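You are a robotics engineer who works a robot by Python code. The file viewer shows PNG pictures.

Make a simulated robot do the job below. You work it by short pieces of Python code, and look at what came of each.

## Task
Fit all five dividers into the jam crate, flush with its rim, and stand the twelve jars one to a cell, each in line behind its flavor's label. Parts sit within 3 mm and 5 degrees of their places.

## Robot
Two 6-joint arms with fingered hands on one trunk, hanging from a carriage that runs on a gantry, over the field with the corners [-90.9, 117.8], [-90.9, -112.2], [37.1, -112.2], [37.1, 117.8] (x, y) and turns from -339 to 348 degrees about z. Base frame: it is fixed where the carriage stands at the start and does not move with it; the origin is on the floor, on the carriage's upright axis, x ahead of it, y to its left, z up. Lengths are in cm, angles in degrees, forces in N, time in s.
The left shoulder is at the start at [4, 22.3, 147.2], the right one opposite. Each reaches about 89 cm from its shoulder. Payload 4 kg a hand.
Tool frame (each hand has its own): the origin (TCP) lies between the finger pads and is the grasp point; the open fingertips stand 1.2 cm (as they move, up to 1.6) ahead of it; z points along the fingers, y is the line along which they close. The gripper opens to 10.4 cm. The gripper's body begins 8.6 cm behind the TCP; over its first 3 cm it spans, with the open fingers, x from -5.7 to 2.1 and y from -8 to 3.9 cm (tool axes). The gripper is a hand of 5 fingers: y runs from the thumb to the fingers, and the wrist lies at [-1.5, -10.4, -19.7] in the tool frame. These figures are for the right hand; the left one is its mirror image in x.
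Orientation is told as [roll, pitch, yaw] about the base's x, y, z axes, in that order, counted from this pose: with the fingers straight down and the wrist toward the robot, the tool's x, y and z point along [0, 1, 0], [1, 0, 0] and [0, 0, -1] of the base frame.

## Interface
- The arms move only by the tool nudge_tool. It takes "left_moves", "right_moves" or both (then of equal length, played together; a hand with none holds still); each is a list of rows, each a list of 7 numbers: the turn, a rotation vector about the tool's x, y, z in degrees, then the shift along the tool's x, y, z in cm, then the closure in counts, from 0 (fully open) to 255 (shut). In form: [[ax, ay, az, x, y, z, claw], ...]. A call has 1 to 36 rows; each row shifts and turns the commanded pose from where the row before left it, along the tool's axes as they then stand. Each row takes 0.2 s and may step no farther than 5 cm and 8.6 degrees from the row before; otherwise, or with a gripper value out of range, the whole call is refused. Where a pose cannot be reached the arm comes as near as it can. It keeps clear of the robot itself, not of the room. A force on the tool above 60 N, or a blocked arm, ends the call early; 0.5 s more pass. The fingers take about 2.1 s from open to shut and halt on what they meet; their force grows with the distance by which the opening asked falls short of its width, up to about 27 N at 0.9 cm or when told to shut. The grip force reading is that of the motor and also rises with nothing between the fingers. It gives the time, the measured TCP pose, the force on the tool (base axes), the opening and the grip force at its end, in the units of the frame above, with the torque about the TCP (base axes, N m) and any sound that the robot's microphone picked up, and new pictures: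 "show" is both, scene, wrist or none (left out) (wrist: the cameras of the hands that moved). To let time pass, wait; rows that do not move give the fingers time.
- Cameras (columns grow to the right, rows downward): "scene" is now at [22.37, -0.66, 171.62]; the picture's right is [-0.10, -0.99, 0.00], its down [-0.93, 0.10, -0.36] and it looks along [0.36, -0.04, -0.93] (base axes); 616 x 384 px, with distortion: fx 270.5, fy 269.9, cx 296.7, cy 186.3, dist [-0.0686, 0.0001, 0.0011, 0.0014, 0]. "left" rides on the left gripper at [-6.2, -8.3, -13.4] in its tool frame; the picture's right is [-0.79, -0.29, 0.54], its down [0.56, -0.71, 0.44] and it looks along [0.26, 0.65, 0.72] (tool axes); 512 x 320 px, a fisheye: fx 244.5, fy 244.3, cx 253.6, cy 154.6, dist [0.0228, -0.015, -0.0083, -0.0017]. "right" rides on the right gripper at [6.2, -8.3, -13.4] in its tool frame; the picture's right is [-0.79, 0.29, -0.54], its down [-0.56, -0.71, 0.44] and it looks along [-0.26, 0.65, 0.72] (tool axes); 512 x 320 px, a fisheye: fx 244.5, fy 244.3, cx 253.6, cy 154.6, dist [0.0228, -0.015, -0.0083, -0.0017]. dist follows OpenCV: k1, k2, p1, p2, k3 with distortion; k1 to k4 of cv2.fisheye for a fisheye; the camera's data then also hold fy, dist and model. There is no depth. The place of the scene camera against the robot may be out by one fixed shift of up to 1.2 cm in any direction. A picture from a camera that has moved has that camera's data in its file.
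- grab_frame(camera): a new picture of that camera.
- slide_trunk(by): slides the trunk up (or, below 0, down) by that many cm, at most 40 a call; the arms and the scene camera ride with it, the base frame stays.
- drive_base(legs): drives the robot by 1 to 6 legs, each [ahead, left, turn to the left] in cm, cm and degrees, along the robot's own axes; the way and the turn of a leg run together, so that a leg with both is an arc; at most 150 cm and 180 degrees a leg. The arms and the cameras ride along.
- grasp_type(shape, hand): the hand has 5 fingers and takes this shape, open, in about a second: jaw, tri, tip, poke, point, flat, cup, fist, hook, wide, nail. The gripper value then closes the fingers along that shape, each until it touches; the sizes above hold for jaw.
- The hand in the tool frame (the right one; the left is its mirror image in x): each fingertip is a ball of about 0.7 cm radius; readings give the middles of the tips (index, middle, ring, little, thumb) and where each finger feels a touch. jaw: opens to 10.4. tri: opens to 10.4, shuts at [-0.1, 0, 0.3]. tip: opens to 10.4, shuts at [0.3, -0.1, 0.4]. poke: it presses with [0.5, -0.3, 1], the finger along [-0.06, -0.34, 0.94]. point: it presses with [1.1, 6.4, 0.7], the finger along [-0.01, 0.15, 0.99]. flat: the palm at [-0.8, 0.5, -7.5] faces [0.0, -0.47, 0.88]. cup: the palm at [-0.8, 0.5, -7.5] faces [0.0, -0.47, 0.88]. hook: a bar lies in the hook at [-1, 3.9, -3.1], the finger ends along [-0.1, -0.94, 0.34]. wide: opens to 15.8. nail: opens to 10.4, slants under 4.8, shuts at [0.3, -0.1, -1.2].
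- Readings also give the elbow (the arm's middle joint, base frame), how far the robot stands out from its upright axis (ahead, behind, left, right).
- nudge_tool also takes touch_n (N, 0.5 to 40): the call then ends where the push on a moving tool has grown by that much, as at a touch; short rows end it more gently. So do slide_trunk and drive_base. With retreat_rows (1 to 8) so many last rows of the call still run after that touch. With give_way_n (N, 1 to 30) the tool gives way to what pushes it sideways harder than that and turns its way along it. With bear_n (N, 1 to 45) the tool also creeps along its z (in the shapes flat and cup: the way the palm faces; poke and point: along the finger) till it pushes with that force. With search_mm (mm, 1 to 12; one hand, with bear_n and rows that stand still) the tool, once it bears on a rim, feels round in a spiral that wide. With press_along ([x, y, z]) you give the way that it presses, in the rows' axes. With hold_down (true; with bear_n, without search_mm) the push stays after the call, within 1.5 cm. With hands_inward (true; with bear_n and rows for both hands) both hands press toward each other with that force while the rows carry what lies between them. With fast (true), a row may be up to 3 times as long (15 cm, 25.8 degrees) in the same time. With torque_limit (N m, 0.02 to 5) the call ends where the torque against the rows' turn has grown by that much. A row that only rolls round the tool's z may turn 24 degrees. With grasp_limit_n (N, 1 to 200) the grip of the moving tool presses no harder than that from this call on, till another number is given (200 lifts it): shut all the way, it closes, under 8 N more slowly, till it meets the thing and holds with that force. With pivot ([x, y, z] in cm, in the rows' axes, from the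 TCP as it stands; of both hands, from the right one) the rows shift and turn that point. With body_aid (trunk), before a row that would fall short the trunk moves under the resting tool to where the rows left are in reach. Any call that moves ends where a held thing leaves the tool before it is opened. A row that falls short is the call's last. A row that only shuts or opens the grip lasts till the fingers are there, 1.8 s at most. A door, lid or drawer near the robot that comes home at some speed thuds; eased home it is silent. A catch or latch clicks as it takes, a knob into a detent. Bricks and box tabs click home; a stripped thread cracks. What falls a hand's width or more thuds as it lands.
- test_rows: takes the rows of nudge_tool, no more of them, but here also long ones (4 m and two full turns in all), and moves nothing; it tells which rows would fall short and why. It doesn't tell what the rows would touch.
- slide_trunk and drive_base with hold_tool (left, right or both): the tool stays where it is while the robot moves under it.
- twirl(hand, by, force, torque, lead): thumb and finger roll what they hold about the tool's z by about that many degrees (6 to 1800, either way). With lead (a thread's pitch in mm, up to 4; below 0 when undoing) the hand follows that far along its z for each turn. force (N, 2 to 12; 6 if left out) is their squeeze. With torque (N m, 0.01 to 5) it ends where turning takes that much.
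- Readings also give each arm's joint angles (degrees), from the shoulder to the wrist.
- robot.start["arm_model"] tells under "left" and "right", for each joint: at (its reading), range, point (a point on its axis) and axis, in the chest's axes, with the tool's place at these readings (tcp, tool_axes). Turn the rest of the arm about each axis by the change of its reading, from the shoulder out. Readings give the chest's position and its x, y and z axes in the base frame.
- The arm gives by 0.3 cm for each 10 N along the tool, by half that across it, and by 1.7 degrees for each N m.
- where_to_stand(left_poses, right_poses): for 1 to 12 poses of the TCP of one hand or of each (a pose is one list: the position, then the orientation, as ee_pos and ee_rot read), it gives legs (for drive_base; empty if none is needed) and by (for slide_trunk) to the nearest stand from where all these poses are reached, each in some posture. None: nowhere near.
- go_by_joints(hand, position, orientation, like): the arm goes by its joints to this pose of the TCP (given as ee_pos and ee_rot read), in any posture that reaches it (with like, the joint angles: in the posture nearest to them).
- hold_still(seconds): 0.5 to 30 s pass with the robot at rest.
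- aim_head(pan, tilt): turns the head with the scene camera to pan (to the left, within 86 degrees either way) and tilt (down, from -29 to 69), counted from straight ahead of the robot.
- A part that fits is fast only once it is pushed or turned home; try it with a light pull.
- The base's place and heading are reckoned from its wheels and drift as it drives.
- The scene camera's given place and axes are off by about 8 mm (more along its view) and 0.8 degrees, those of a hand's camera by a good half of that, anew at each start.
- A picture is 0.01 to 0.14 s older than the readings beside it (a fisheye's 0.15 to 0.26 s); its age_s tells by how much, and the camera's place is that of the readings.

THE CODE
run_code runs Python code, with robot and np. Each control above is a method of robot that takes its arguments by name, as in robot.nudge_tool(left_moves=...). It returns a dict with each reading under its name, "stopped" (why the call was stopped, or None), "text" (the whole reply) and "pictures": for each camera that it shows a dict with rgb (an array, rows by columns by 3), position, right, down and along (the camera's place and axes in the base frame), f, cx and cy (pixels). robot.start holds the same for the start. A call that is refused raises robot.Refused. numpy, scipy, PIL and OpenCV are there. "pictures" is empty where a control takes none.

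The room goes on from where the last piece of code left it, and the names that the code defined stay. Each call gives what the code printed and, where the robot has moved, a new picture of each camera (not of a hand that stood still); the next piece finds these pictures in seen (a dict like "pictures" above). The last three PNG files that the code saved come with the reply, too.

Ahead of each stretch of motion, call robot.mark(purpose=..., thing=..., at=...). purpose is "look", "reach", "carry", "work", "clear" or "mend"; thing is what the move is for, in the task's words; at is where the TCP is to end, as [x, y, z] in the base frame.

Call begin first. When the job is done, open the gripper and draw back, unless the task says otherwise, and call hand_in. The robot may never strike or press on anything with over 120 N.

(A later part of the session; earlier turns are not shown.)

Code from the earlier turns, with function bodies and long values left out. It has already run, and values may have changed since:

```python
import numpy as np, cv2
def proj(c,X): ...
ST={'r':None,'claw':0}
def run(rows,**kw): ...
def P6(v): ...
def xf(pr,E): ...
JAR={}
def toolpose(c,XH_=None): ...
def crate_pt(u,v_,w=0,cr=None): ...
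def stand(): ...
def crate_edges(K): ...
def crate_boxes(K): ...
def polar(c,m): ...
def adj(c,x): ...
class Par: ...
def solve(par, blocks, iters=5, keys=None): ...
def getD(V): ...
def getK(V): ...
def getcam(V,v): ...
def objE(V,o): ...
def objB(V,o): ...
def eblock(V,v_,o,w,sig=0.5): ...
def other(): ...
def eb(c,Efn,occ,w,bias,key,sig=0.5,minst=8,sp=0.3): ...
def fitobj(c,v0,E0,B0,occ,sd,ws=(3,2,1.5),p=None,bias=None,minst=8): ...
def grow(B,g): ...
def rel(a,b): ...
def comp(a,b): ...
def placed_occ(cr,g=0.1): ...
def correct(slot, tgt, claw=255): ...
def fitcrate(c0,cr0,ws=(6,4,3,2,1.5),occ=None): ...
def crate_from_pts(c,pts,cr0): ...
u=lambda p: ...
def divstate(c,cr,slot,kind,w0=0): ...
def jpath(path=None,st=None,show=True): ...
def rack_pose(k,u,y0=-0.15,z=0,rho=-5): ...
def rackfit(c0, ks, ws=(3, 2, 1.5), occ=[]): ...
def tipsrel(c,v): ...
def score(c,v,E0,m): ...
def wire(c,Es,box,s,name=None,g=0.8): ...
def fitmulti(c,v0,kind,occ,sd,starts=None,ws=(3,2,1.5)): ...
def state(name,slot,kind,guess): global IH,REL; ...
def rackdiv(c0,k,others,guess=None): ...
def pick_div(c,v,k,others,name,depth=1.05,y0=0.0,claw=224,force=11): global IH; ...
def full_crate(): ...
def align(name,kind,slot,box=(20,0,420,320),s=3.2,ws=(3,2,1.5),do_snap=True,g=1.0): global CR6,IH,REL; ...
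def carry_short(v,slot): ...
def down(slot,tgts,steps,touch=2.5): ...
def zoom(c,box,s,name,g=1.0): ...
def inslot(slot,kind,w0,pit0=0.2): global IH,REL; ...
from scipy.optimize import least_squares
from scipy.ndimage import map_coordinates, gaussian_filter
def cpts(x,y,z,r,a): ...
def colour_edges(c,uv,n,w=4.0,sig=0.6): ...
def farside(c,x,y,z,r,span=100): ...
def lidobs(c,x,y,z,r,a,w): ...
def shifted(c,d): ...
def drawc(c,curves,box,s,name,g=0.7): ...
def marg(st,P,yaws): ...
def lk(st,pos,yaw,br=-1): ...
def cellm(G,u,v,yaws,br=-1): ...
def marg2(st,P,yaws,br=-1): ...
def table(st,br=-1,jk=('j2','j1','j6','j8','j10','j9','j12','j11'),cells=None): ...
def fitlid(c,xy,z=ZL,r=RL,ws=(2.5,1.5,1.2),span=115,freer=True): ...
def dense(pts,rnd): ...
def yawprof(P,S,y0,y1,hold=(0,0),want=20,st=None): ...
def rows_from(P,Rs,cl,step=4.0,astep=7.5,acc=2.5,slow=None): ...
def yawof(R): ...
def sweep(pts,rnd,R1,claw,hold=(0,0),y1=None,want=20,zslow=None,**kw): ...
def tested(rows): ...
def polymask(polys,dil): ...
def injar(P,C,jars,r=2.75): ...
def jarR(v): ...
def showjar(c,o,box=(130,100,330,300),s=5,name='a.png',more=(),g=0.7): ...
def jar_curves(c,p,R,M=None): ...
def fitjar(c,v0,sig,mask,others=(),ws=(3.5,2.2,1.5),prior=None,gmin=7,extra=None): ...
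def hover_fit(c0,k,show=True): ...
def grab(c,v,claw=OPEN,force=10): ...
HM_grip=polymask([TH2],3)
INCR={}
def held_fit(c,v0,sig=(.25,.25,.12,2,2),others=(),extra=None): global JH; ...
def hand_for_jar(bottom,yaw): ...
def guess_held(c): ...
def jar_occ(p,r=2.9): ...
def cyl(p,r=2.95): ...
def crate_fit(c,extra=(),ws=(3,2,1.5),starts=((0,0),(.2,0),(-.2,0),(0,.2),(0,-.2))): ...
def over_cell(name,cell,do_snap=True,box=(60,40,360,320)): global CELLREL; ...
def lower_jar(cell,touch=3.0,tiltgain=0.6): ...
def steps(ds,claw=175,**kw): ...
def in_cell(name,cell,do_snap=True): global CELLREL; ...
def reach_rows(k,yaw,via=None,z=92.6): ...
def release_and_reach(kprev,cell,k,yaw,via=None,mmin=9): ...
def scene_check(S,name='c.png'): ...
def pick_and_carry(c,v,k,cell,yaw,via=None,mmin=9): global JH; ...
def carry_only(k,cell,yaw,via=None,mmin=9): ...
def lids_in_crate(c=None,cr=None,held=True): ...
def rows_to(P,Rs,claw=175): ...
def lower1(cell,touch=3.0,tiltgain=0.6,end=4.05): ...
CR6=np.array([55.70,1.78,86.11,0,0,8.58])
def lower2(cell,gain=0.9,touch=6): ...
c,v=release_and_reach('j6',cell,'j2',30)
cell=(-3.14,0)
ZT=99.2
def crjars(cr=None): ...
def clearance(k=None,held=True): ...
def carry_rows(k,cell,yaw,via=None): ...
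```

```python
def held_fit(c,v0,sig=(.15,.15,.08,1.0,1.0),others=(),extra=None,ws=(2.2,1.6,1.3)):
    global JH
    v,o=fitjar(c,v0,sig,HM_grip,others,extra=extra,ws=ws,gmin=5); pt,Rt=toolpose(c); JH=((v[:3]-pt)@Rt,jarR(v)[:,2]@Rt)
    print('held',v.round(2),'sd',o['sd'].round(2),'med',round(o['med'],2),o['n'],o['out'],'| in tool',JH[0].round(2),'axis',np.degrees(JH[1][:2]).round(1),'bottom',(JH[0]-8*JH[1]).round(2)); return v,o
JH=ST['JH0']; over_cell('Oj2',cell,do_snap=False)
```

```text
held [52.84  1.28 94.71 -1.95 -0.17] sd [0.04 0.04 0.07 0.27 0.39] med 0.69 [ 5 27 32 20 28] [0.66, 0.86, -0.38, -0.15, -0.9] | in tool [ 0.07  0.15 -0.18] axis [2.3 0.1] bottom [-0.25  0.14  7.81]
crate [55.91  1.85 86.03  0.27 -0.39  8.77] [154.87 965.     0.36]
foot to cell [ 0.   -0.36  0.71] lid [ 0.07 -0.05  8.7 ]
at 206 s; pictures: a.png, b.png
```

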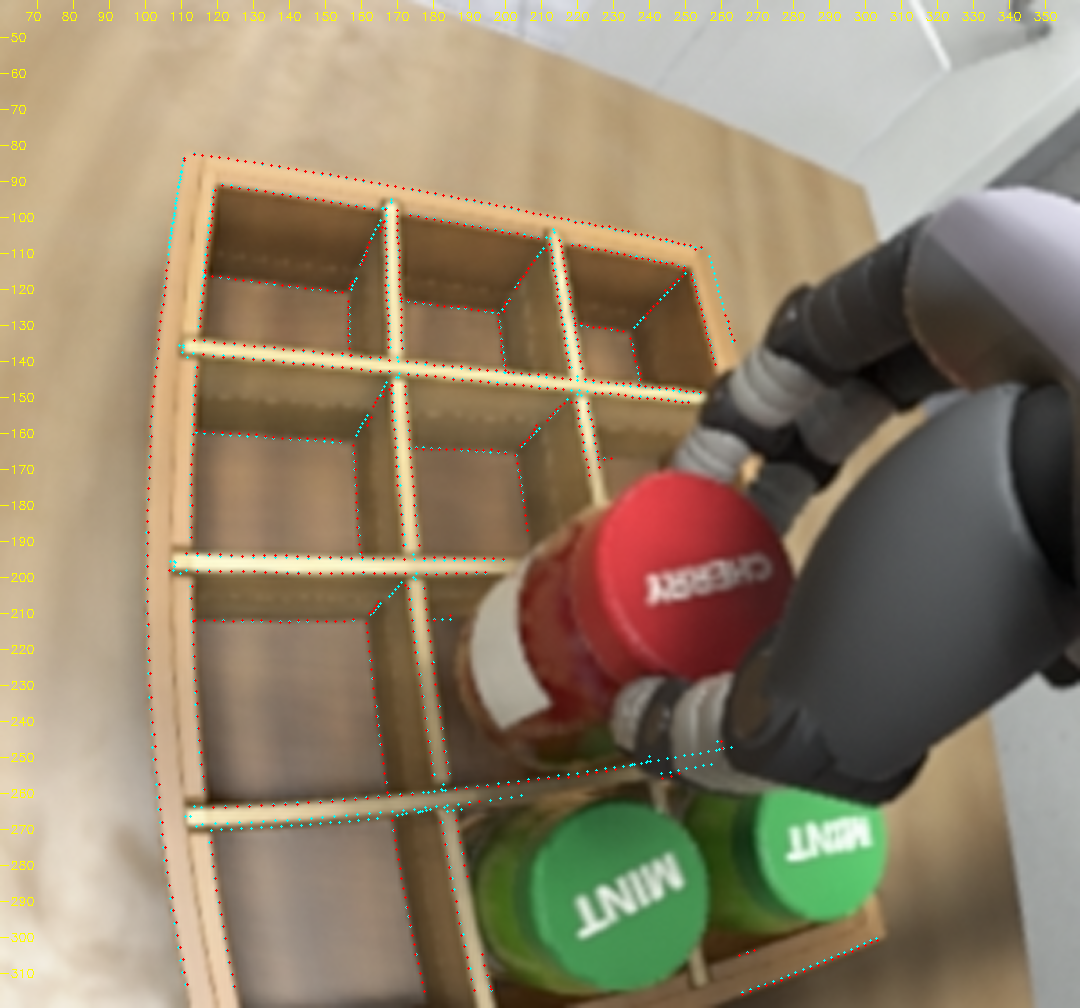

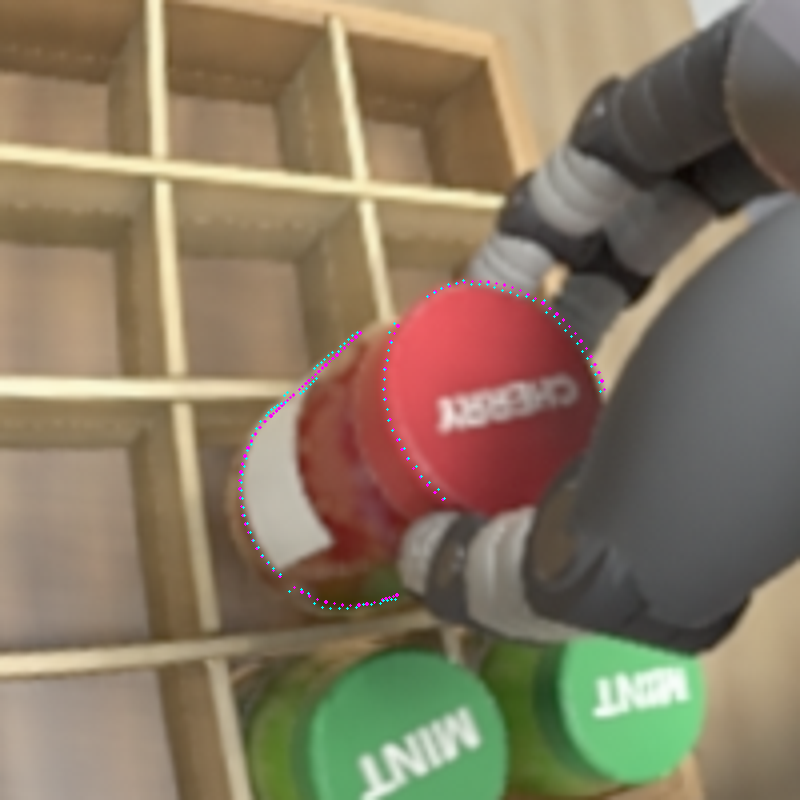

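```python
def colour_edges2(c,uv,n,w,nolabel,sig=0.6):
    im=np.asarray(c['rgb'],np.float32); t=np.arange(-w-3,w+3.01,0.25)
    P=uv[:,None,:]+t[None,:,None]*n[:,None,:]
    S=np.stack([map_coordinates(gaussian_filter(im[...,k],sig),[P[...,1],P[...,0]],order=1,mode='nearest') for k in range(3)],-1)
    G=np.zeros(S.shape[:2]); G[:,2:-2]=np.linalg.norm(S[:,4:]-S[:,:-4],axis=-1)
    pk=np.zeros(G.shape,bool); pk[:,1:-1]=(G[:,1:-1]>=G[:,2:])&(G[:,1:-1]>G[:,:-2]); pk&=abs(t)<=w
    inner=np.roll(S,6,axis=1); outer=np.roll(S,-6,axis=1); sat=(inner.max(-1)-inner.min(-1))/np.maximum(inner.max(-1),1)
    lab=(sat<0.22)&(inner.mean(-1)>outer.mean(-1)+12); pk&=~(lab&nolabel[:,None])
    sc=np.where(pk,np.minimum(G,40)*np.exp(-0.5*(t/(w*0.9))**2),0); i=np.clip(sc.argmax(1),1,len(t)-2); r=np.arange(len(i)); a,b,d=G[r,i-1],G[r,i],G[r,i+1]
    return t[i]+0.25*np.clip(0.5*(a-d)/np.minimum(a-2*b+d,-1e-6),-1,1),np.where(sc.max(1)>0,b,0)
def fitjar(c,v0,sig,mask,others=(),ws=(3.5,2.2,1.5),prior=None,gmin=7,extra=None):
    v=np.array(v0,float); prior=v.copy() if prior is None else prior; sig=np.array(sig,float)
    for w in ws:
        P,T,L=jar_curves(c,v[:3],jarR(v)); uv=proj(c,P); tg=proj(c,P+0.02*T)-uv; n=np.c_[tg[:,1],-tg[:,0]]; n/=np.linalg.norm(n,axis=1)[:,None]
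        ctr=proj(c,((P-v[:3])@jarR(v)*[0.9,0.9,1])@jarR(v).T+v[:3]); n*=np.sign(((uv-ctr)*n).sum(1))[:,None]
        off,g=colour_edges2(c,uv,n,w,L==2); ui=np.clip(uv.round().astype(int),0,[511,319])
        ok=(uv[:,0]>4)&(uv[:,0]<507)&(uv[:,1]>4)&(uv[:,1]<315)&(g>gmin)&~mask[ui[:,1],ui[:,0]]&~injar(P,c['position'],others)
        if extra is not None: ok&=extra(P)
        Pl=(P[ok]-v[:3])@jarR(v); obs=(uv+off[:,None]*n)[ok]; nn=n[ok]; wt=np.clip(g[ok]/25,0.4,1)*np.where(L[ok]<2,0.8,1)
        e=lambda x: ((proj(c,Pl@jarR(x).T+x[:3])-obs)*nn).sum(1)
        wr=np.ones(len(wt))
        for it in range(4):
            s=least_squares(lambda x: np.r_[e(x)*wt*wr/1.0,(x-prior)/sig],v); v=s.x; wr=1/np.sqrt(1+(e(v)/0.6)**2)
    r=e(v); sd=np.sqrt(np.diag(np.linalg.inv(s.jac.T@s.jac)))
    return v,dict(P=Pl@jarR(v).T+v[:3],obs=obs,med=np.median(abs(r)),n=np.bincount(L[ok],minlength=5),sd=sd,out=[round(float(np.median(-r[L[ok]==l])),2) if (L[ok]==l).any() else None for l in range(5)])
JH=ST['JH0']; over_cell('Oj2',cell,do_snap=False)
```

```text
held [52.78  1.36 94.77  0.3   0.47] sd [0.04 0.04 0.06 0.32 0.41] med 0.34 [ 8 28 26 19 27] [0.22, 0.06, -0.14, -0.11, -0.01] | in tool [ 0.11  0.06 -0.25] axis [0.6 1.6] bottom [ 0.03 -0.17  7.75]
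crate [55.91  1.85 86.03  0.27 -0.39  8.77] [151.98 962.     0.36]
foot to cell [-0.09  0.04  0.77] lid [0.02 0.03 8.77]
at 206 s; pictures: a.png, b.png
```

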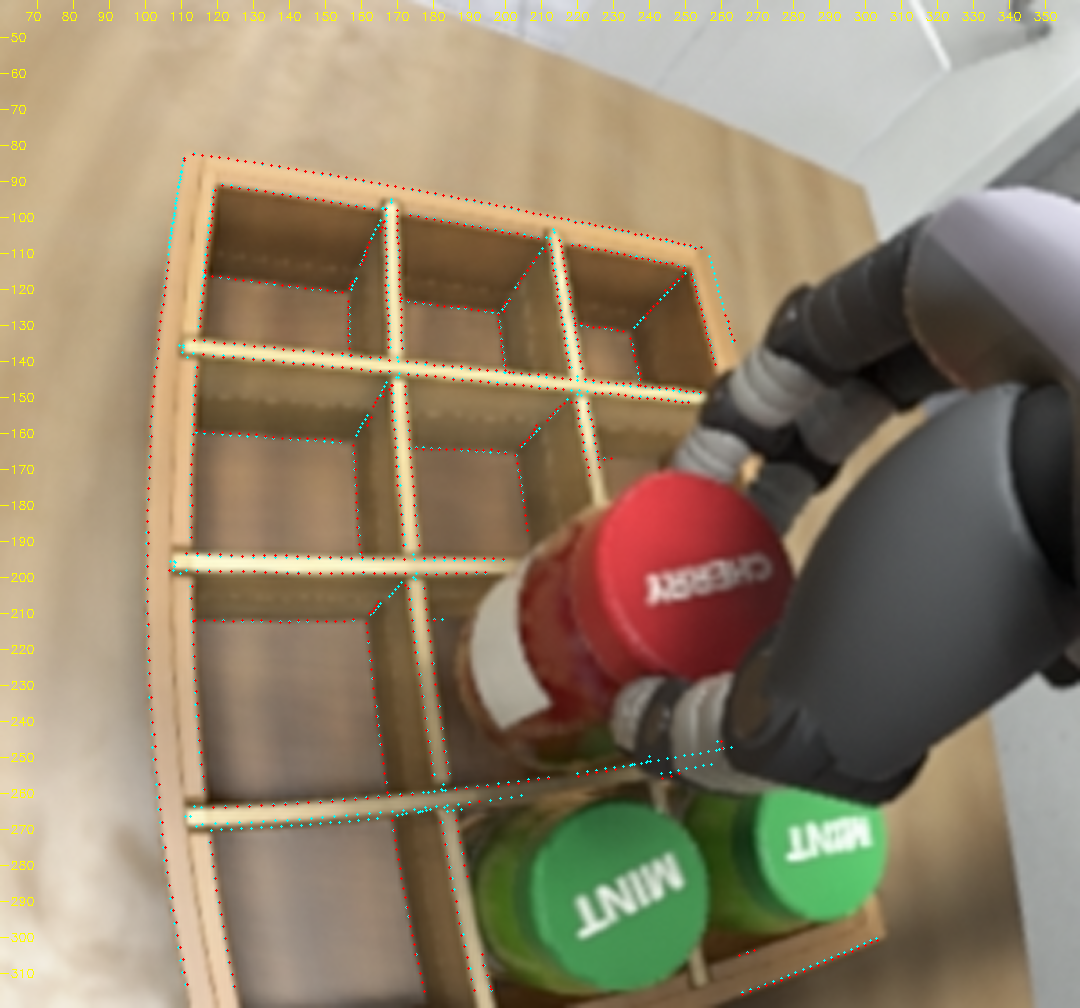

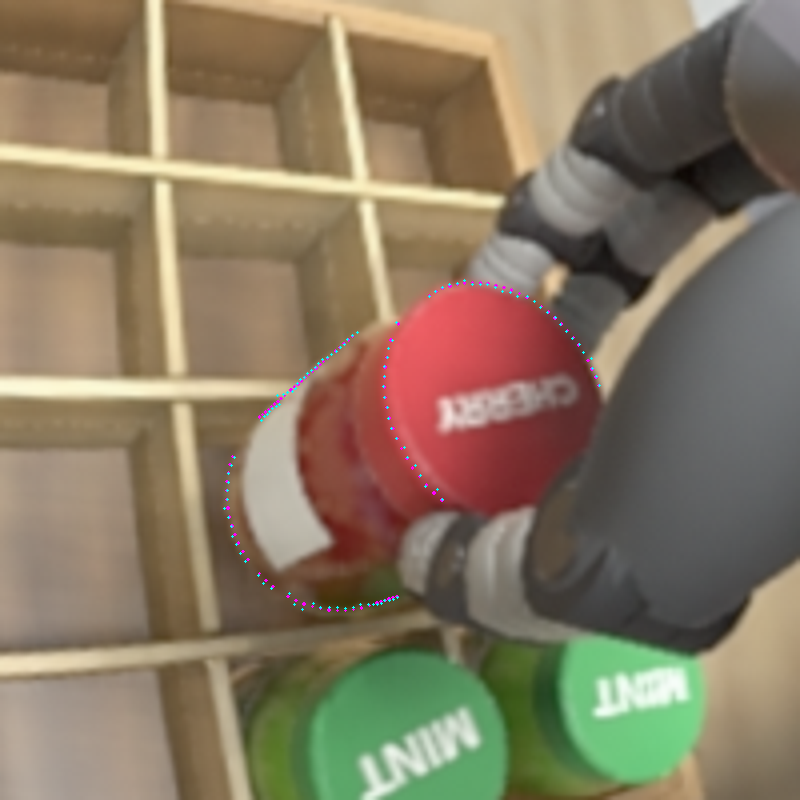

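```python
def set_down(k,cell):
    b,t=CELLREL; assert abs(b[:2]).max()<0.45 and abs(t[:2]).max()<0.45 and abs((t-b)[:2]).max()<0.33 and 0.4<b[2]<1.3
    r=lower1(cell); b,t=in_cell('I'+k,cell); assert not r['stopped'] and abs(t[:2]).max()<0.35 and 3.4<t[2]<4.3
    lower2(cell); b,t=in_cell('F'+k,cell); lids_in_crate(); return b,t
set_down('j2',cell)
```

```text
t 208.3 stop: None pos [52.48, 1.13, 89.69] rot [0.7, -1.6, -25.3] F [0.2, 0.7, -2.4] T [0.0, 0.01, 0.0] w 4.06 g 9.8
    right_fingertips: [[0.81, 2.66, 0.36], [-1.06, 2.56, 0.43], [-2.7, -0.34, -6.65], [-4.28, -0.7, -7.08], [-0.05, -2.88, 0.32]]
    right_touch: [[0.74, 2.35, 0.44], [-0.96, 2.03, 0.32], -, -, [0.04, -2.38, 0.25]]
    right_joint angles: [-8.3, 35.1, 0.0, 74.8, 3.1, -88.5, 123.6]
    right joints allow a turn about the tool's z of: [80.0, -100.0]
    cmd [52.53  1.19 89.72] [  0.61  -1.76 -25.01]
Ij2 cam-based pose [52.63  1.24 89.61] [  0.94  -1.39 -25.22]
lid in tool [ 0.11  0.06 -0.24] 0.25 [ 0  7  0 20 27] crate [55.78  1.87 86.01  0.3  -0.36  8.7 ] [200.42 982.     0.35]
foot to cell [-0.   -0.04 -4.14] lid [ 0.06 -0.07  3.86]
t 209.7 stop: None pos [52.53, 1.17, 88.87] rot [0.7, -1.6, -25.3] F [0.2, 0.9, -2.6] T [-0.03, 0.01, 0.03] w 3.9 g 9.8
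    right_mean force: [-0.03, -0.13, -2.49]
    right_fingertips: [[0.81, 2.66, 0.36], [-1.06, 2.56, 0.43], [-2.7, -0.34, -6.65], [-4.28, -0.7, -7.08], [-0.05, -2.88, 0.32]]
    right_touch: [[0.81, 2.31, 0.38], [-0.87, 2.17, 0.47], -, -, [-0.03, -2.36, 0.34]]
    right_joint angles: [-7.4, 34.2, 0.0, 72.8, 2.2, -87.2, 123.3]
    right joints allow a turn about the tool's z of: [70.0, -100.0]
    cmd [52.49  1.24 88.97] [  0.61  -1.76 -25.01]
Fj2 cam-based pose [52.65  1.35 88.96] [  0.92  -1.51 -25.23]
lid in tool [ 0.11  0.06 -0.23] 0.27 [ 0  4  0 20 27] crate [55.78  1.93 86.09  0.2  -0.3   8.71] [186.12 930.     0.35]
foot to cell [ 0.04  0.01 -4.89] lid [ 0.08 -0.03  3.11]
   j3 mint [ 0.04  0.14 -0.  ] med 0.24 [19 23] [-0.26, -0.06]
   j6 mint [ 0.05 -0.12 -0.01] med 0.2 [18 35] [-0.21, -0.14]
at 210 s; pictures: scene, right, a.png
```

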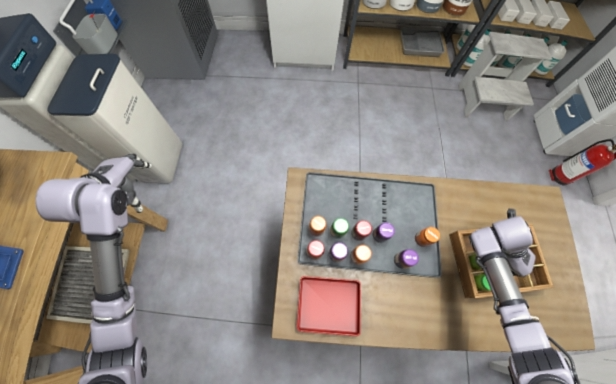

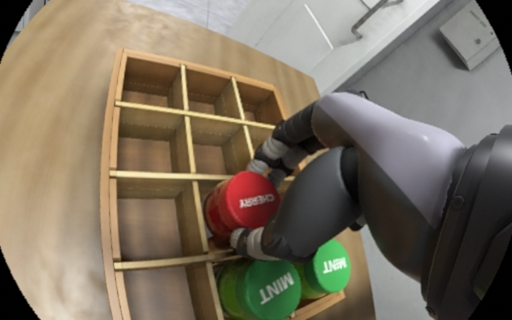

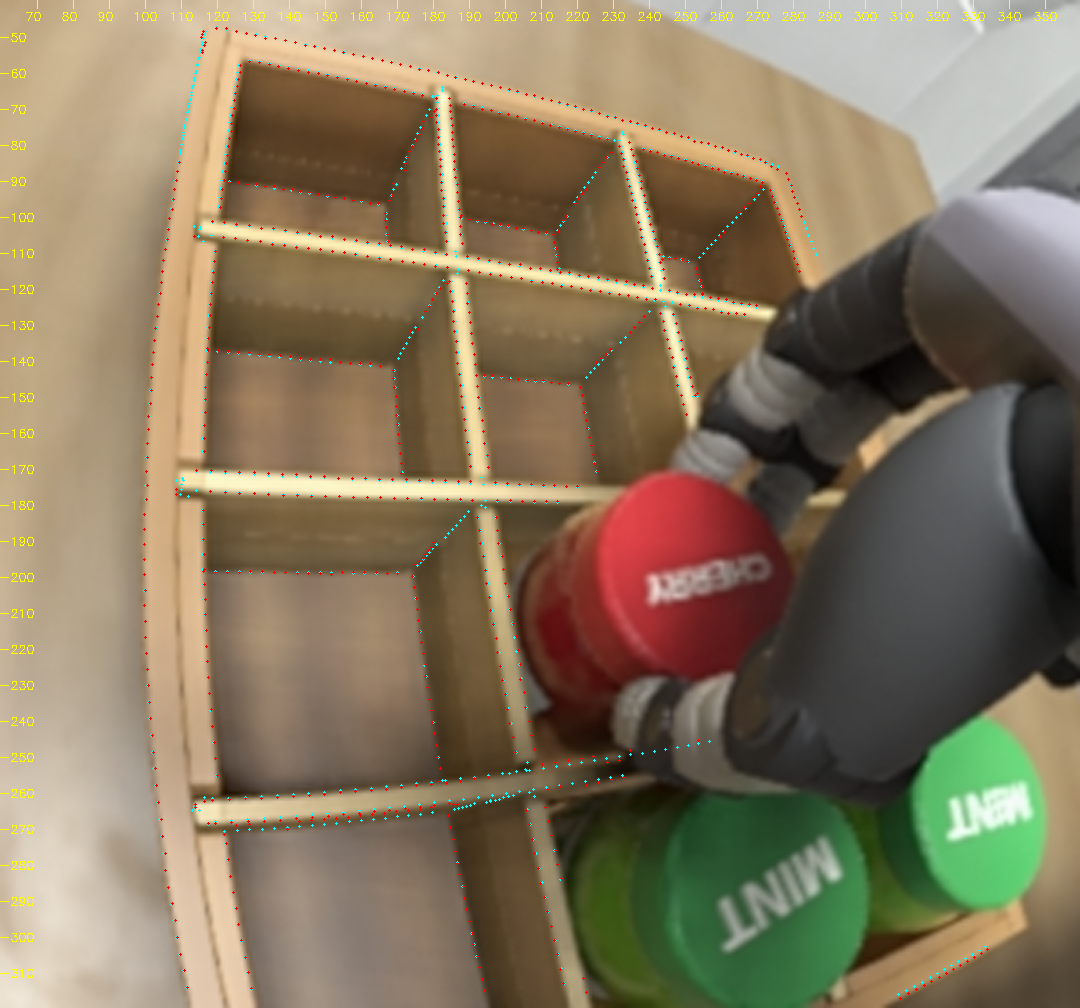

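```python
def lower2(cell,gain=0.9,touch=2.3):
    b,t=CELLREL; Rcr=P6(CR6)[1]; pc,Rc=ST['cmd']; m=t+0.35*(b-t); d=-gain*Rcr@np.array([m[0],m[1],0]); h=t[2]-3.13
    zs=[0.4*h,0.75*h,h-0.05,h+0.05,h+0.15,h+0.25,h+0.35,h+0.45]; rows=rows_to([pc+d*a-[0,0,z] for a,z in zip([0.7]+[1]*7,zs)],[Rc]*8)
    return run(rows,touch_n=touch)
r=steps([[0,0,-0.09]]*4,touch_n=2.3); assert r['stopped']
c,v=release_and_reach('j2',cell,'j7',130,via=[30,7])
scene_check(SHj7)
```

```text
t 211.2 stop: stopped in row 4 (right hand): the force on the tool changed by as much as was asked; the commanded pose now lies on the row's line, as far along as the tool got pos [52.38, 1.27, 88.83] rot [0.7, -1.6, -25.3] F [-0.3, -0.2, -1.9] T [0.03, -0.01, 0.02] w 3.9 g 10.3
    right_fingertips: [[0.81, 2.66, 0.36], [-1.06, 2.56, 0.43], [-2.7, -0.34, -6.65], [-4.28, -0.7, -7.08], [-0.08, -2.89, 0.33]]
    right_touch: [[0.75, 2.28, 0.39], [-0.87, 2.08, 0.42], -, -, [-0.01, -2.39, 0.32]]
    right_joint angles: [-7.2, 34.0, 0.0, 72.4, 1.9, -87.0, 123.2]
    right joints allow a turn about the tool's z of: [70.0, -100.0]
    stopped in row 4 (right hand): the force on the tool changed by as much as was asked; the commanded pose now lies on the row's line, as far along as the tool got
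    cmd [52.49  1.24 88.83] [  0.61  -1.76 -25.01]
24 rows; margins [27, 27, 28, 30, 33, 36, 39, 42, 43, 42, 41, 40, 39, 38, 37, 36, 34, 32, 30, 29, 26, 23, 21, 21] max dq [4. 3. 7. 5. 3. 9.]
every row is in reach
right fingertips at the last pose, as now bent (base frame): [[7.2, 9.8, 90.3], [8.7, 10.8, 90.4], [12.0, 9.5, 97.3], [13.4, 10.3, 97.7], [11.5, 6.1, 90.3]]
t 212.8 stop: None pos [52.38, 1.27, 88.82] rot [0.7, -1.6, -25.3] F [0.0, 0.7, -0.5] T [-0.02, -0.01, 0.01] w 5.2 g 0.0
    right_mean force: [-0.14, -0.11, -0.15]
    right_fingertips: [[0.93, 3.32, 0.39], [-0.99, 3.31, 0.39], [-2.62, -0.63, -5.69], [-4.18, -1.1, -6.13], [-0.02, -3.44, 0.23]]
    right_joint angles: [-7.2, 34.0, 0.0, 72.5, 1.9, -87.0, 123.2]
    right joints allow a turn about the tool's z of: [70.0, -100.0]
    cmd [52.49  1.24 88.83] [  0.61  -1.76 -25.01]
t 218.0 stop: None pos [9.62, 8.14, 90.57] rot [-0.4, -1.7, 130.1] F [0.3, -0.4, 0.6] T [0.01, 0.01, -0.02] w 5.85 g 0.1
    right_fingertips: [[0.86, 3.71, 0.41], [-0.96, 3.78, 0.35], [-2.55, -0.77, -5.53], [-4.18, -1.1, -6.13], [-0.02, -3.87, 0.3]]
    right_joint angles: [-11.1, 2.3, 0.0, 105.4, 22.3, -60.8, -33.6]
    right joints allow a turn about the tool's z of: [40.0, -100.0]
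    cmd [ 9.61  8.12 90.6 ] [  0.  -1. 130.]
Hj7 cam-based pose [ 9.74  8.14 90.69] [ -0.29  -1.64 129.93]
j7 [ 9.62  8.06 88.55 -0.    0.01] med 0.44 [ 8 28  0 18 37] [-1.19, 0.1, None, -0.97, -0.05] lid in tool [ 0.15 -0.04  2.14]
crate [55.83  1.62 86.11  0.    0.    8.44] [ 38.87 347.     0.26]
j3 mint [0.14 0.17] [2.34 0.2 ]
j6 mint [0.14 0.02] [2.35 0.19]
j2 cherry [0.01 0.16] [2.36 0.23]
at 218 s; pictures: scene, right, a.png, c.png
```

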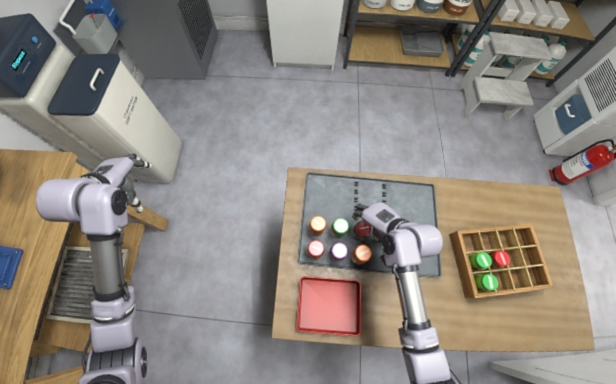

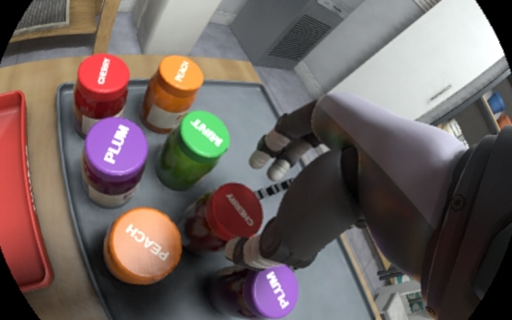

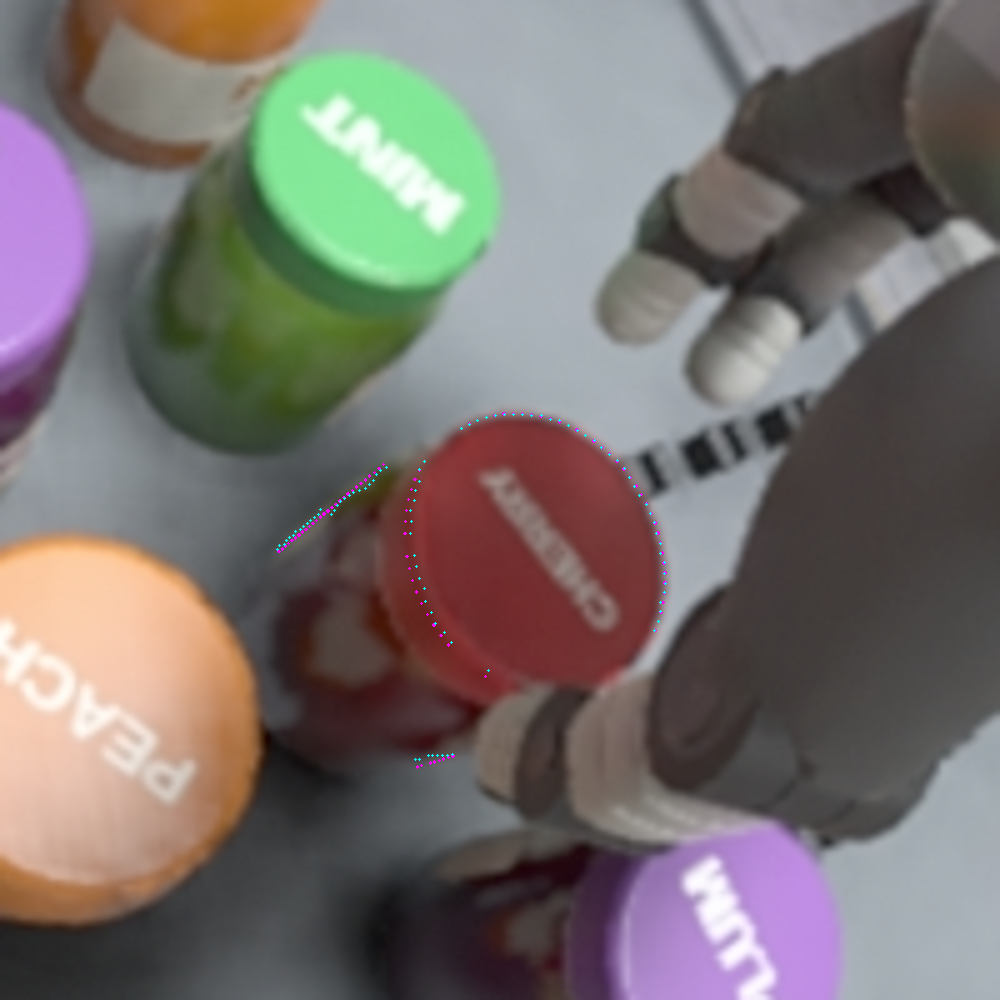

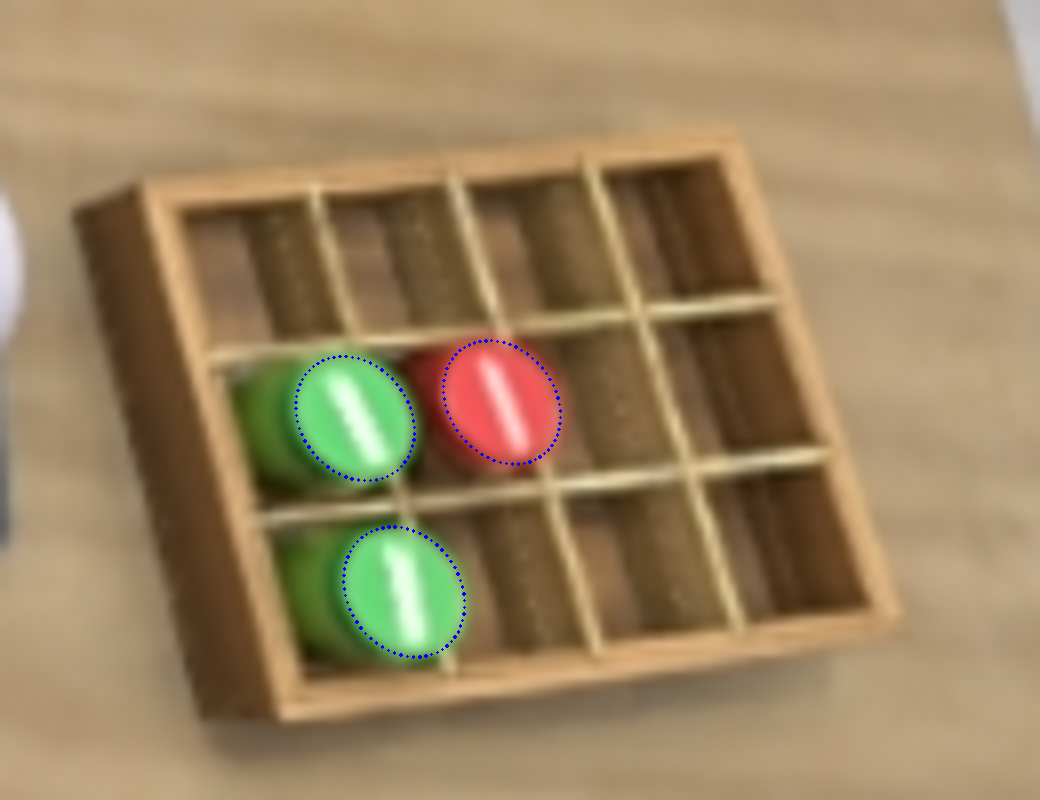

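```python
cell=(-3.14,-6.28)
pick_and_carry(c,v,'j7',cell,-30,via=[36,5]); lids_in_crate()
```

```text
4 [-0.13 -0.14 -2.42]
t 219.0 stop: None pos [9.55, 8.06, 88.23] rot [-0.4, -1.6, 129.8] F [0.1, -0.2, 1.0] T [0.01, 0.03, -0.01] w 5.85 g 0.1
    right_fingertips: [[0.86, 3.71, 0.41], [-0.96, 3.78, 0.35], [-2.55, -0.77, -5.53], [-4.18, -1.1, -6.13], [-0.02, -3.87, 0.3]]
    right_joint angles: [-10.9, 1.9, 0.0, 101.1, 22.9, -57.0, -35.4]
    right joints allow a turn about the tool's z of: [40.0, -120.0]
    cmd [ 9.48  7.97 88.18] [  0.  -1. 130.]
t 220.5 stop: None pos [9.52, 8.06, 88.25] rot [-0.4, -1.7, 129.8] F [0.2, 0.6, 0.2] T [0.0, 0.03, 0.0] w 4.2 g 10.2
    right_mean force: [-0.17, -0.07, 0.05]
    right_fingertips: [[0.83, 2.8, 0.44], [-0.96, 2.72, 0.41], [-2.64, -0.75, -6.29], [-4.19, -1.04, -6.66], [0.0, -2.81, 0.33]]
    right_touch: [[0.6, 2.3, 0.31], [-0.89, 2.4, 0.39], -, -, [-0.06, -2.28, 0.3]]
    right_joint angles: [-11.0, 1.9, 0.0, 101.2, 22.9, -56.9, -35.4]
    right joints allow a turn about the tool's z of: [40.0, -120.0]
    cmd [ 9.48  7.97 88.18] [  0.  -1. 130.]
Gj7 cam-based pose [ 9.6   7.98 88.33] [ -0.3   -1.65 129.8 ]
held [ 9.71  8.13 88.58 -0.03  0.08] sd [0.03 0.09 0.09 0.24 0.22] med 0.38 [ 1 28  5 13 25] [-0.45, 0.05, 0.57, -0.15, 0.03] | in tool [-0.17  0.05 -0.25] axis [-0.4  1.6] bottom [-0.12 -0.17  7.74]
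29 rows; margins [20, 20, 19, 18, 20, 22, 21, 21, 22, 22, 23, 24, 25, 26, 27, 28, 29, 29, 26, 23, 20, 18, 17, 16, 17, 17, 19, 19, 20] max dq [3. 5. 5. 7. 4. 9.]
least clearance to other jars 0.84
every row is in reach
right fingertips at the last pose, as now bent (base frame): [[56.4, -5.5, 94.1], [55.5, -7.0, 94.1], [51.5, -6.7, 100.7], [50.5, -7.8, 101.1], [51.1, -3.4, 94.1]]
t 226.8 stop: None pos [53.51, -4.9, 94.4] rot [-0.1, -1.2, -29.9] F [0.4, -0.4, -2.7] T [-0.01, -0.02, 0.0] w 4.16 g 9.8
    right_fingertips: [[0.83, 2.8, 0.44], [-0.96, 2.72, 0.41], [-2.69, -0.45, -6.48], [-4.33, -0.8, -7.0], [0.0, -2.81, 0.33]]
    right_touch: [[0.6, 2.36, 0.39], [-0.8, 2.32, 0.29], -, -, [-0.05, -2.22, 0.32]]
    right_joint angles: [-26.4, 49.0, 0.0, 94.2, 21.0, -94.5, 138.5]
    right joints allow a turn about the tool's z of: [50.0, -70.0]
    cmd [53.58 -4.8  94.55] [ -0.38  -1.61 -29.99]
Oj7 cam-based pose [53.69 -4.77 94.48] [ -0.    -1.28 -30.07]
held [53.62 -4.99 94.73  1.57  0.59] sd [0.04 0.04 0.06 0.39 0.38] med 0.39 [ 7 28 23 19 25] [-1.01, 0.46, -0.23, -0.44, -0.21] | in tool [-0.23  0.05 -0.25] axis [-1.1  2.6] bottom [-0.08 -0.31  7.74]
crate [55.82  1.84 86.    0.01 -0.53  8.59] [ 190.33 1045.      0.32]
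foot to cell [-0.11  0.09  0.76] lid [ 0.02 -0.14  8.76]
   j6 mint [ 0.03 -0.11 -0.  ] med 0.27 [29 45] [-0.15, -0.14]
   j2 cherry [ 0.01  0.02 -0.01] med 0.4 [27 42] [-0.07, -0.27]
at 227 s; pictures: scene, right, a.png, b.png
```

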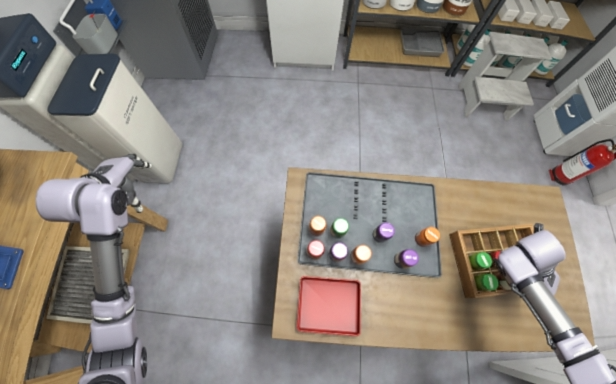

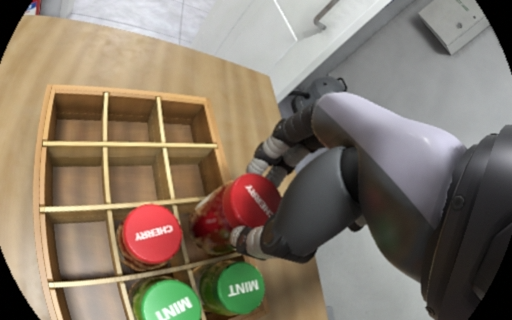

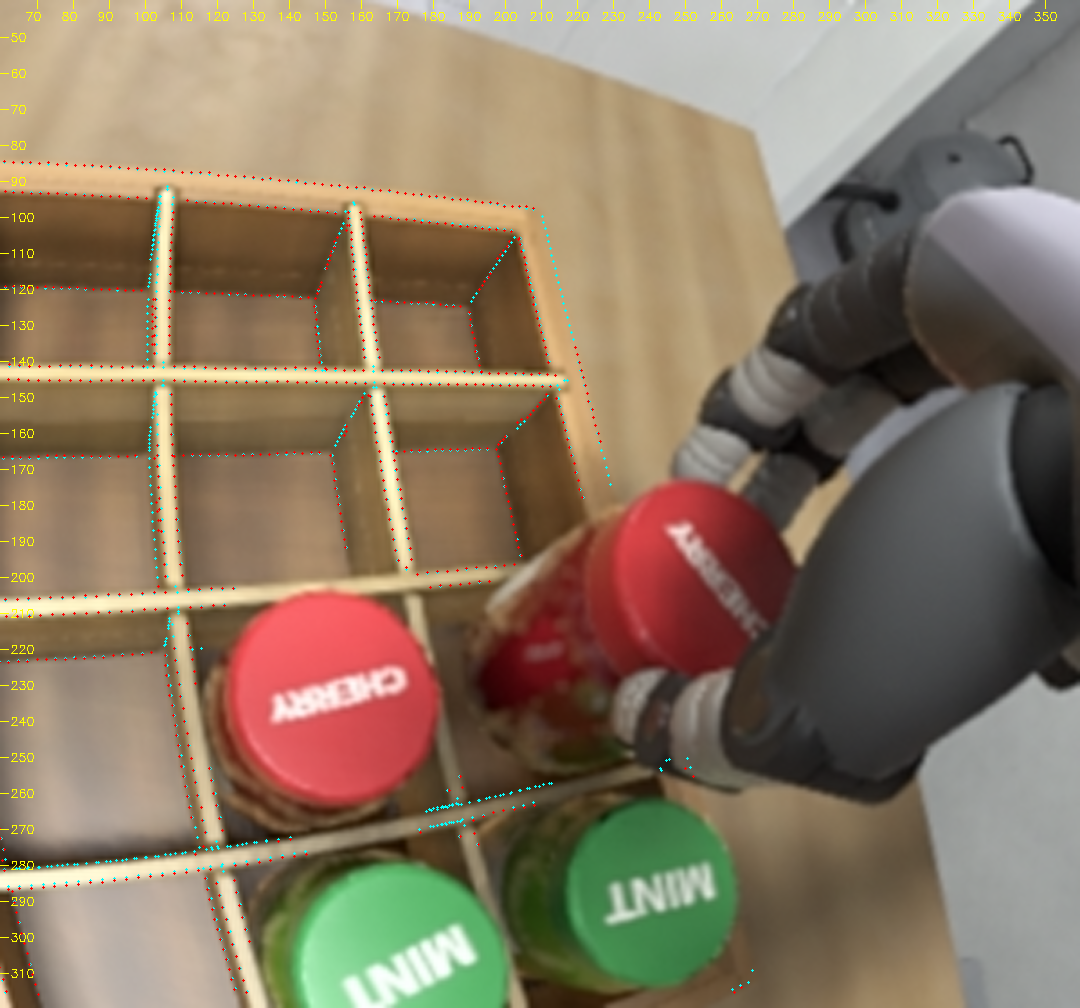

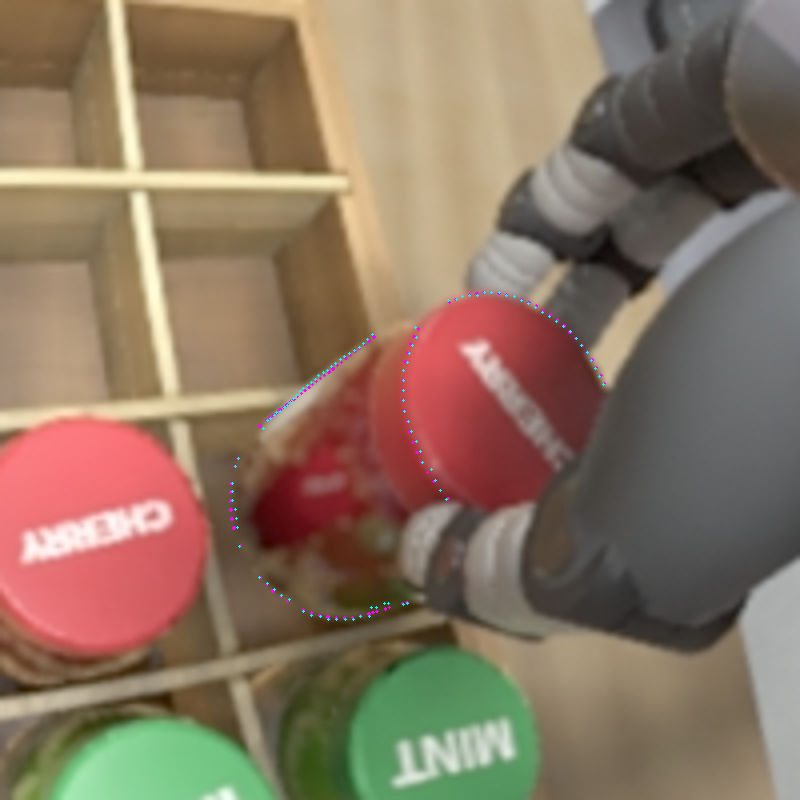

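```python
set_down('j7',cell)
```

```text
t 229.5 stop: None pos [53.5, -4.58, 89.7] rot [-0.5, -2.5, -30.0] F [-0.3, 0.2, -2.5] T [0.02, -0.01, 0.01] w 4.16 g 10.4
    right_fingertips: [[0.83, 2.8, 0.44], [-0.96, 2.72, 0.41], [-2.69, -0.45, -6.48], [-4.33, -0.8, -7.0], [0.0, -2.81, 0.33]]
    right_touch: [[0.67, 2.37, 0.41], [-0.97, 2.37, 0.36], -, -, [-0.1, -2.34, 0.31]]
    right_joint angles: [-18.1, 39.2, 0.0, 81.6, 10.0, -90.7, 131.3]
    right joints allow a turn about the tool's z of: [60.0, -100.0]
    cmd [53.59 -4.72 89.74] [ -0.81  -2.64 -29.98]
Ij7 cam-based pose [53.73 -4.72 89.64] [ -0.45  -2.44 -29.98]
lid in tool [-0.25  0.06 -0.23] 0.29 [ 0  6  0 19 25] crate [55.78  1.77 86.02  0.07 -0.39  8.67] [ 226.   1056.      0.38]
foot to cell [ 0.02  0.04 -4.11] lid [ 0.04 -0.04  3.89]
t 231.0 stop: stopped in row 5 (right hand): the force on the tool changed by as much as was asked; the commanded pose now lies on the row's line, as far along as the tool got pos [53.62, -4.6, 89.02] rot [-0.4, -2.5, -30.0] F [1.0, -0.8, -2.2] T [0.0, -0.02, 0.02] w 4.06 g 10.0
    right_fingertips: [[0.83, 2.8, 0.44], [-0.96, 2.72, 0.41], [-2.64, -0.36, -6.62], [-4.21, -0.75, -7.02], [-0.09, -2.8, 0.34]]
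    right_touch: [[0.61, 2.29, 0.37], [-0.93, 2.41, 0.48], -, -, [-0.19, -2.3, 0.3]]
    right_joint angles: [-17.2, 38.2, 0.0, 79.9, 8.9, -89.7, 130.7]
    right joints allow a turn about the tool's z of: [60.0, -100.0]
    stopped in row 5 (right hand): the force on the tool changed by as much as was asked; the commanded pose now lies on the row's line, as far along as the tool got
    cmd [53.55 -4.71 89.02] [ -0.81  -2.64 -29.98]
Fj7 cam-based pose [53.61 -4.64 88.86] [ -0.4   -2.41 -30.02]
lid in tool [-0.3   0.07 -0.23] 0.39 [ 0  3  0 19 25] crate [55.69  1.82 85.91  0.05 -0.34  8.57] [ 185.77 1031.      0.34]
foot to cell [-0.    0.03 -4.78] lid [ 0.01 -0.06  3.22]
   j6 mint [ 0.02 -0.11 -0.01] med 0.39 [21 25] [-0.42, -0.25]
   j2 cherry [ 0.03  0.09 -0.02] med 0.72 [29 43] [-0.77, -0.35]
at 231 s; pictures: scene, right, a.png
```

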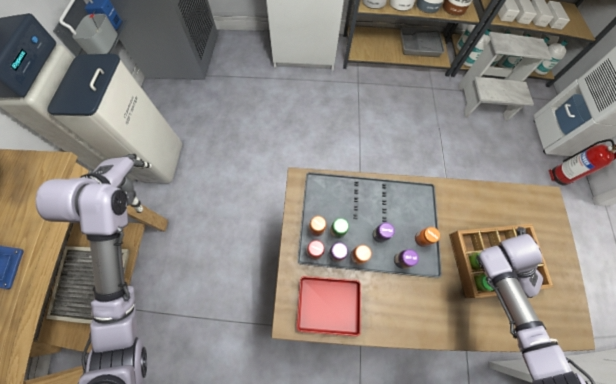

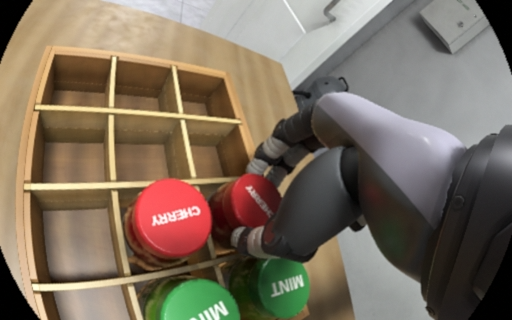

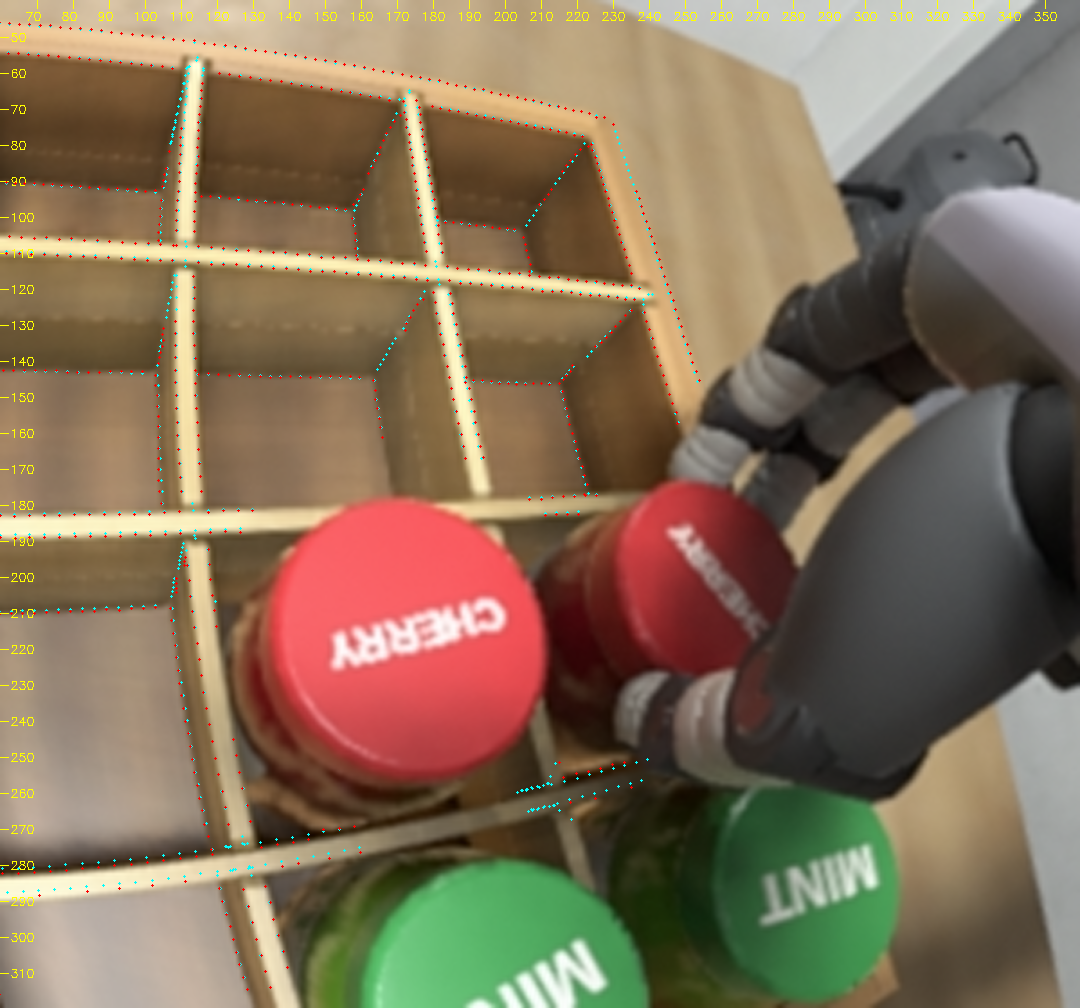

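```python
c,v=release_and_reach('j7',cell,'j1',35)
scene_check(SHj1)
```

```text
12 rows; margins [24, 23, 23, 24, 25, 27, 29, 32, 36, 39, 36, 36] max dq [3. 5. 6. 6. 4. 7.]
every row is in reach
right fingertips at the last pose, as now bent (base frame): [[33.0, 9.9, 90.3], [34.1, 8.4, 90.3], [32.3, 5.1, 97.3], [33.0, 3.6, 97.7], [28.9, 6.0, 90.3]]
t 232.5 stop: None pos [53.62, -4.6, 89.02] rot [-0.4, -2.5, -30.0] F [-0.6, -0.7, -0.7] T [-0.01, 0.04, -0.01] w 5.19 g 0.0
    right_mean force: [0.3, -0.15, -0.28]
    right_fingertips: [[0.86, 3.32, 0.36], [-0.98, 3.34, 0.43], [-2.56, -0.64, -5.76], [-4.2, -0.99, -6.31], [-0.03, -3.4, 0.22]]
    right_joint angles: [-17.2, 38.1, 0.0, 79.8, 8.8, -89.7, 130.7]
    right joints allow a turn about the tool's z of: [60.0, -100.0]
    cmd [53.55 -4.71 89.02] [ -0.81  -2.64 -29.98]
t 235.4 stop: None pos [31.32, 7.66, 90.77] rot [0.2, -1.4, 34.6] F [-0.1, 0.2, -0.5] T [0.02, 0.01, 0.0] w 6.01 g 0.0
    right_fingertips: [[0.92, 3.72, 0.39], [-1.04, 3.74, 0.35], [-2.52, -0.69, -5.6], [-4.17, -0.99, -6.23], [-0.08, -3.79, 0.25]]
    right_joint angles: [-13.0, 12.2, 0.0, 95.1, -25.4, -69.2, 76.6]
    right joints allow a turn about the tool's z of: [90.0, -200.0]
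    cmd [31.17  7.54 90.6 ] [ 0. -1. 35.]
Hj1 cam-based pose [31.27  7.77 90.81] [ 0.29 -1.28 34.6 ]
j1 [31.08  7.75 88.59  0.    0.07] med 0.41 [13 18 31 22 35] [0.2, -0.33, 0.51, -0.49, -0.05] lid in tool [ 0.08 -0.22  2.21]
crate [55.83  1.62 86.11  0.   -0.    8.55] [ 79.59 334.     0.32]
j3 mint [0.15 0.2 ] [2.34 0.18]
j6 mint [0.14 0.01] [2.35 0.15]
j2 cherry [0.01 0.2 ] [2.35 0.2 ]
j7 cherry [ 0.12 -0.04] [2.35 0.22]
at 235 s; pictures: scene, right, a.png, c.png
```

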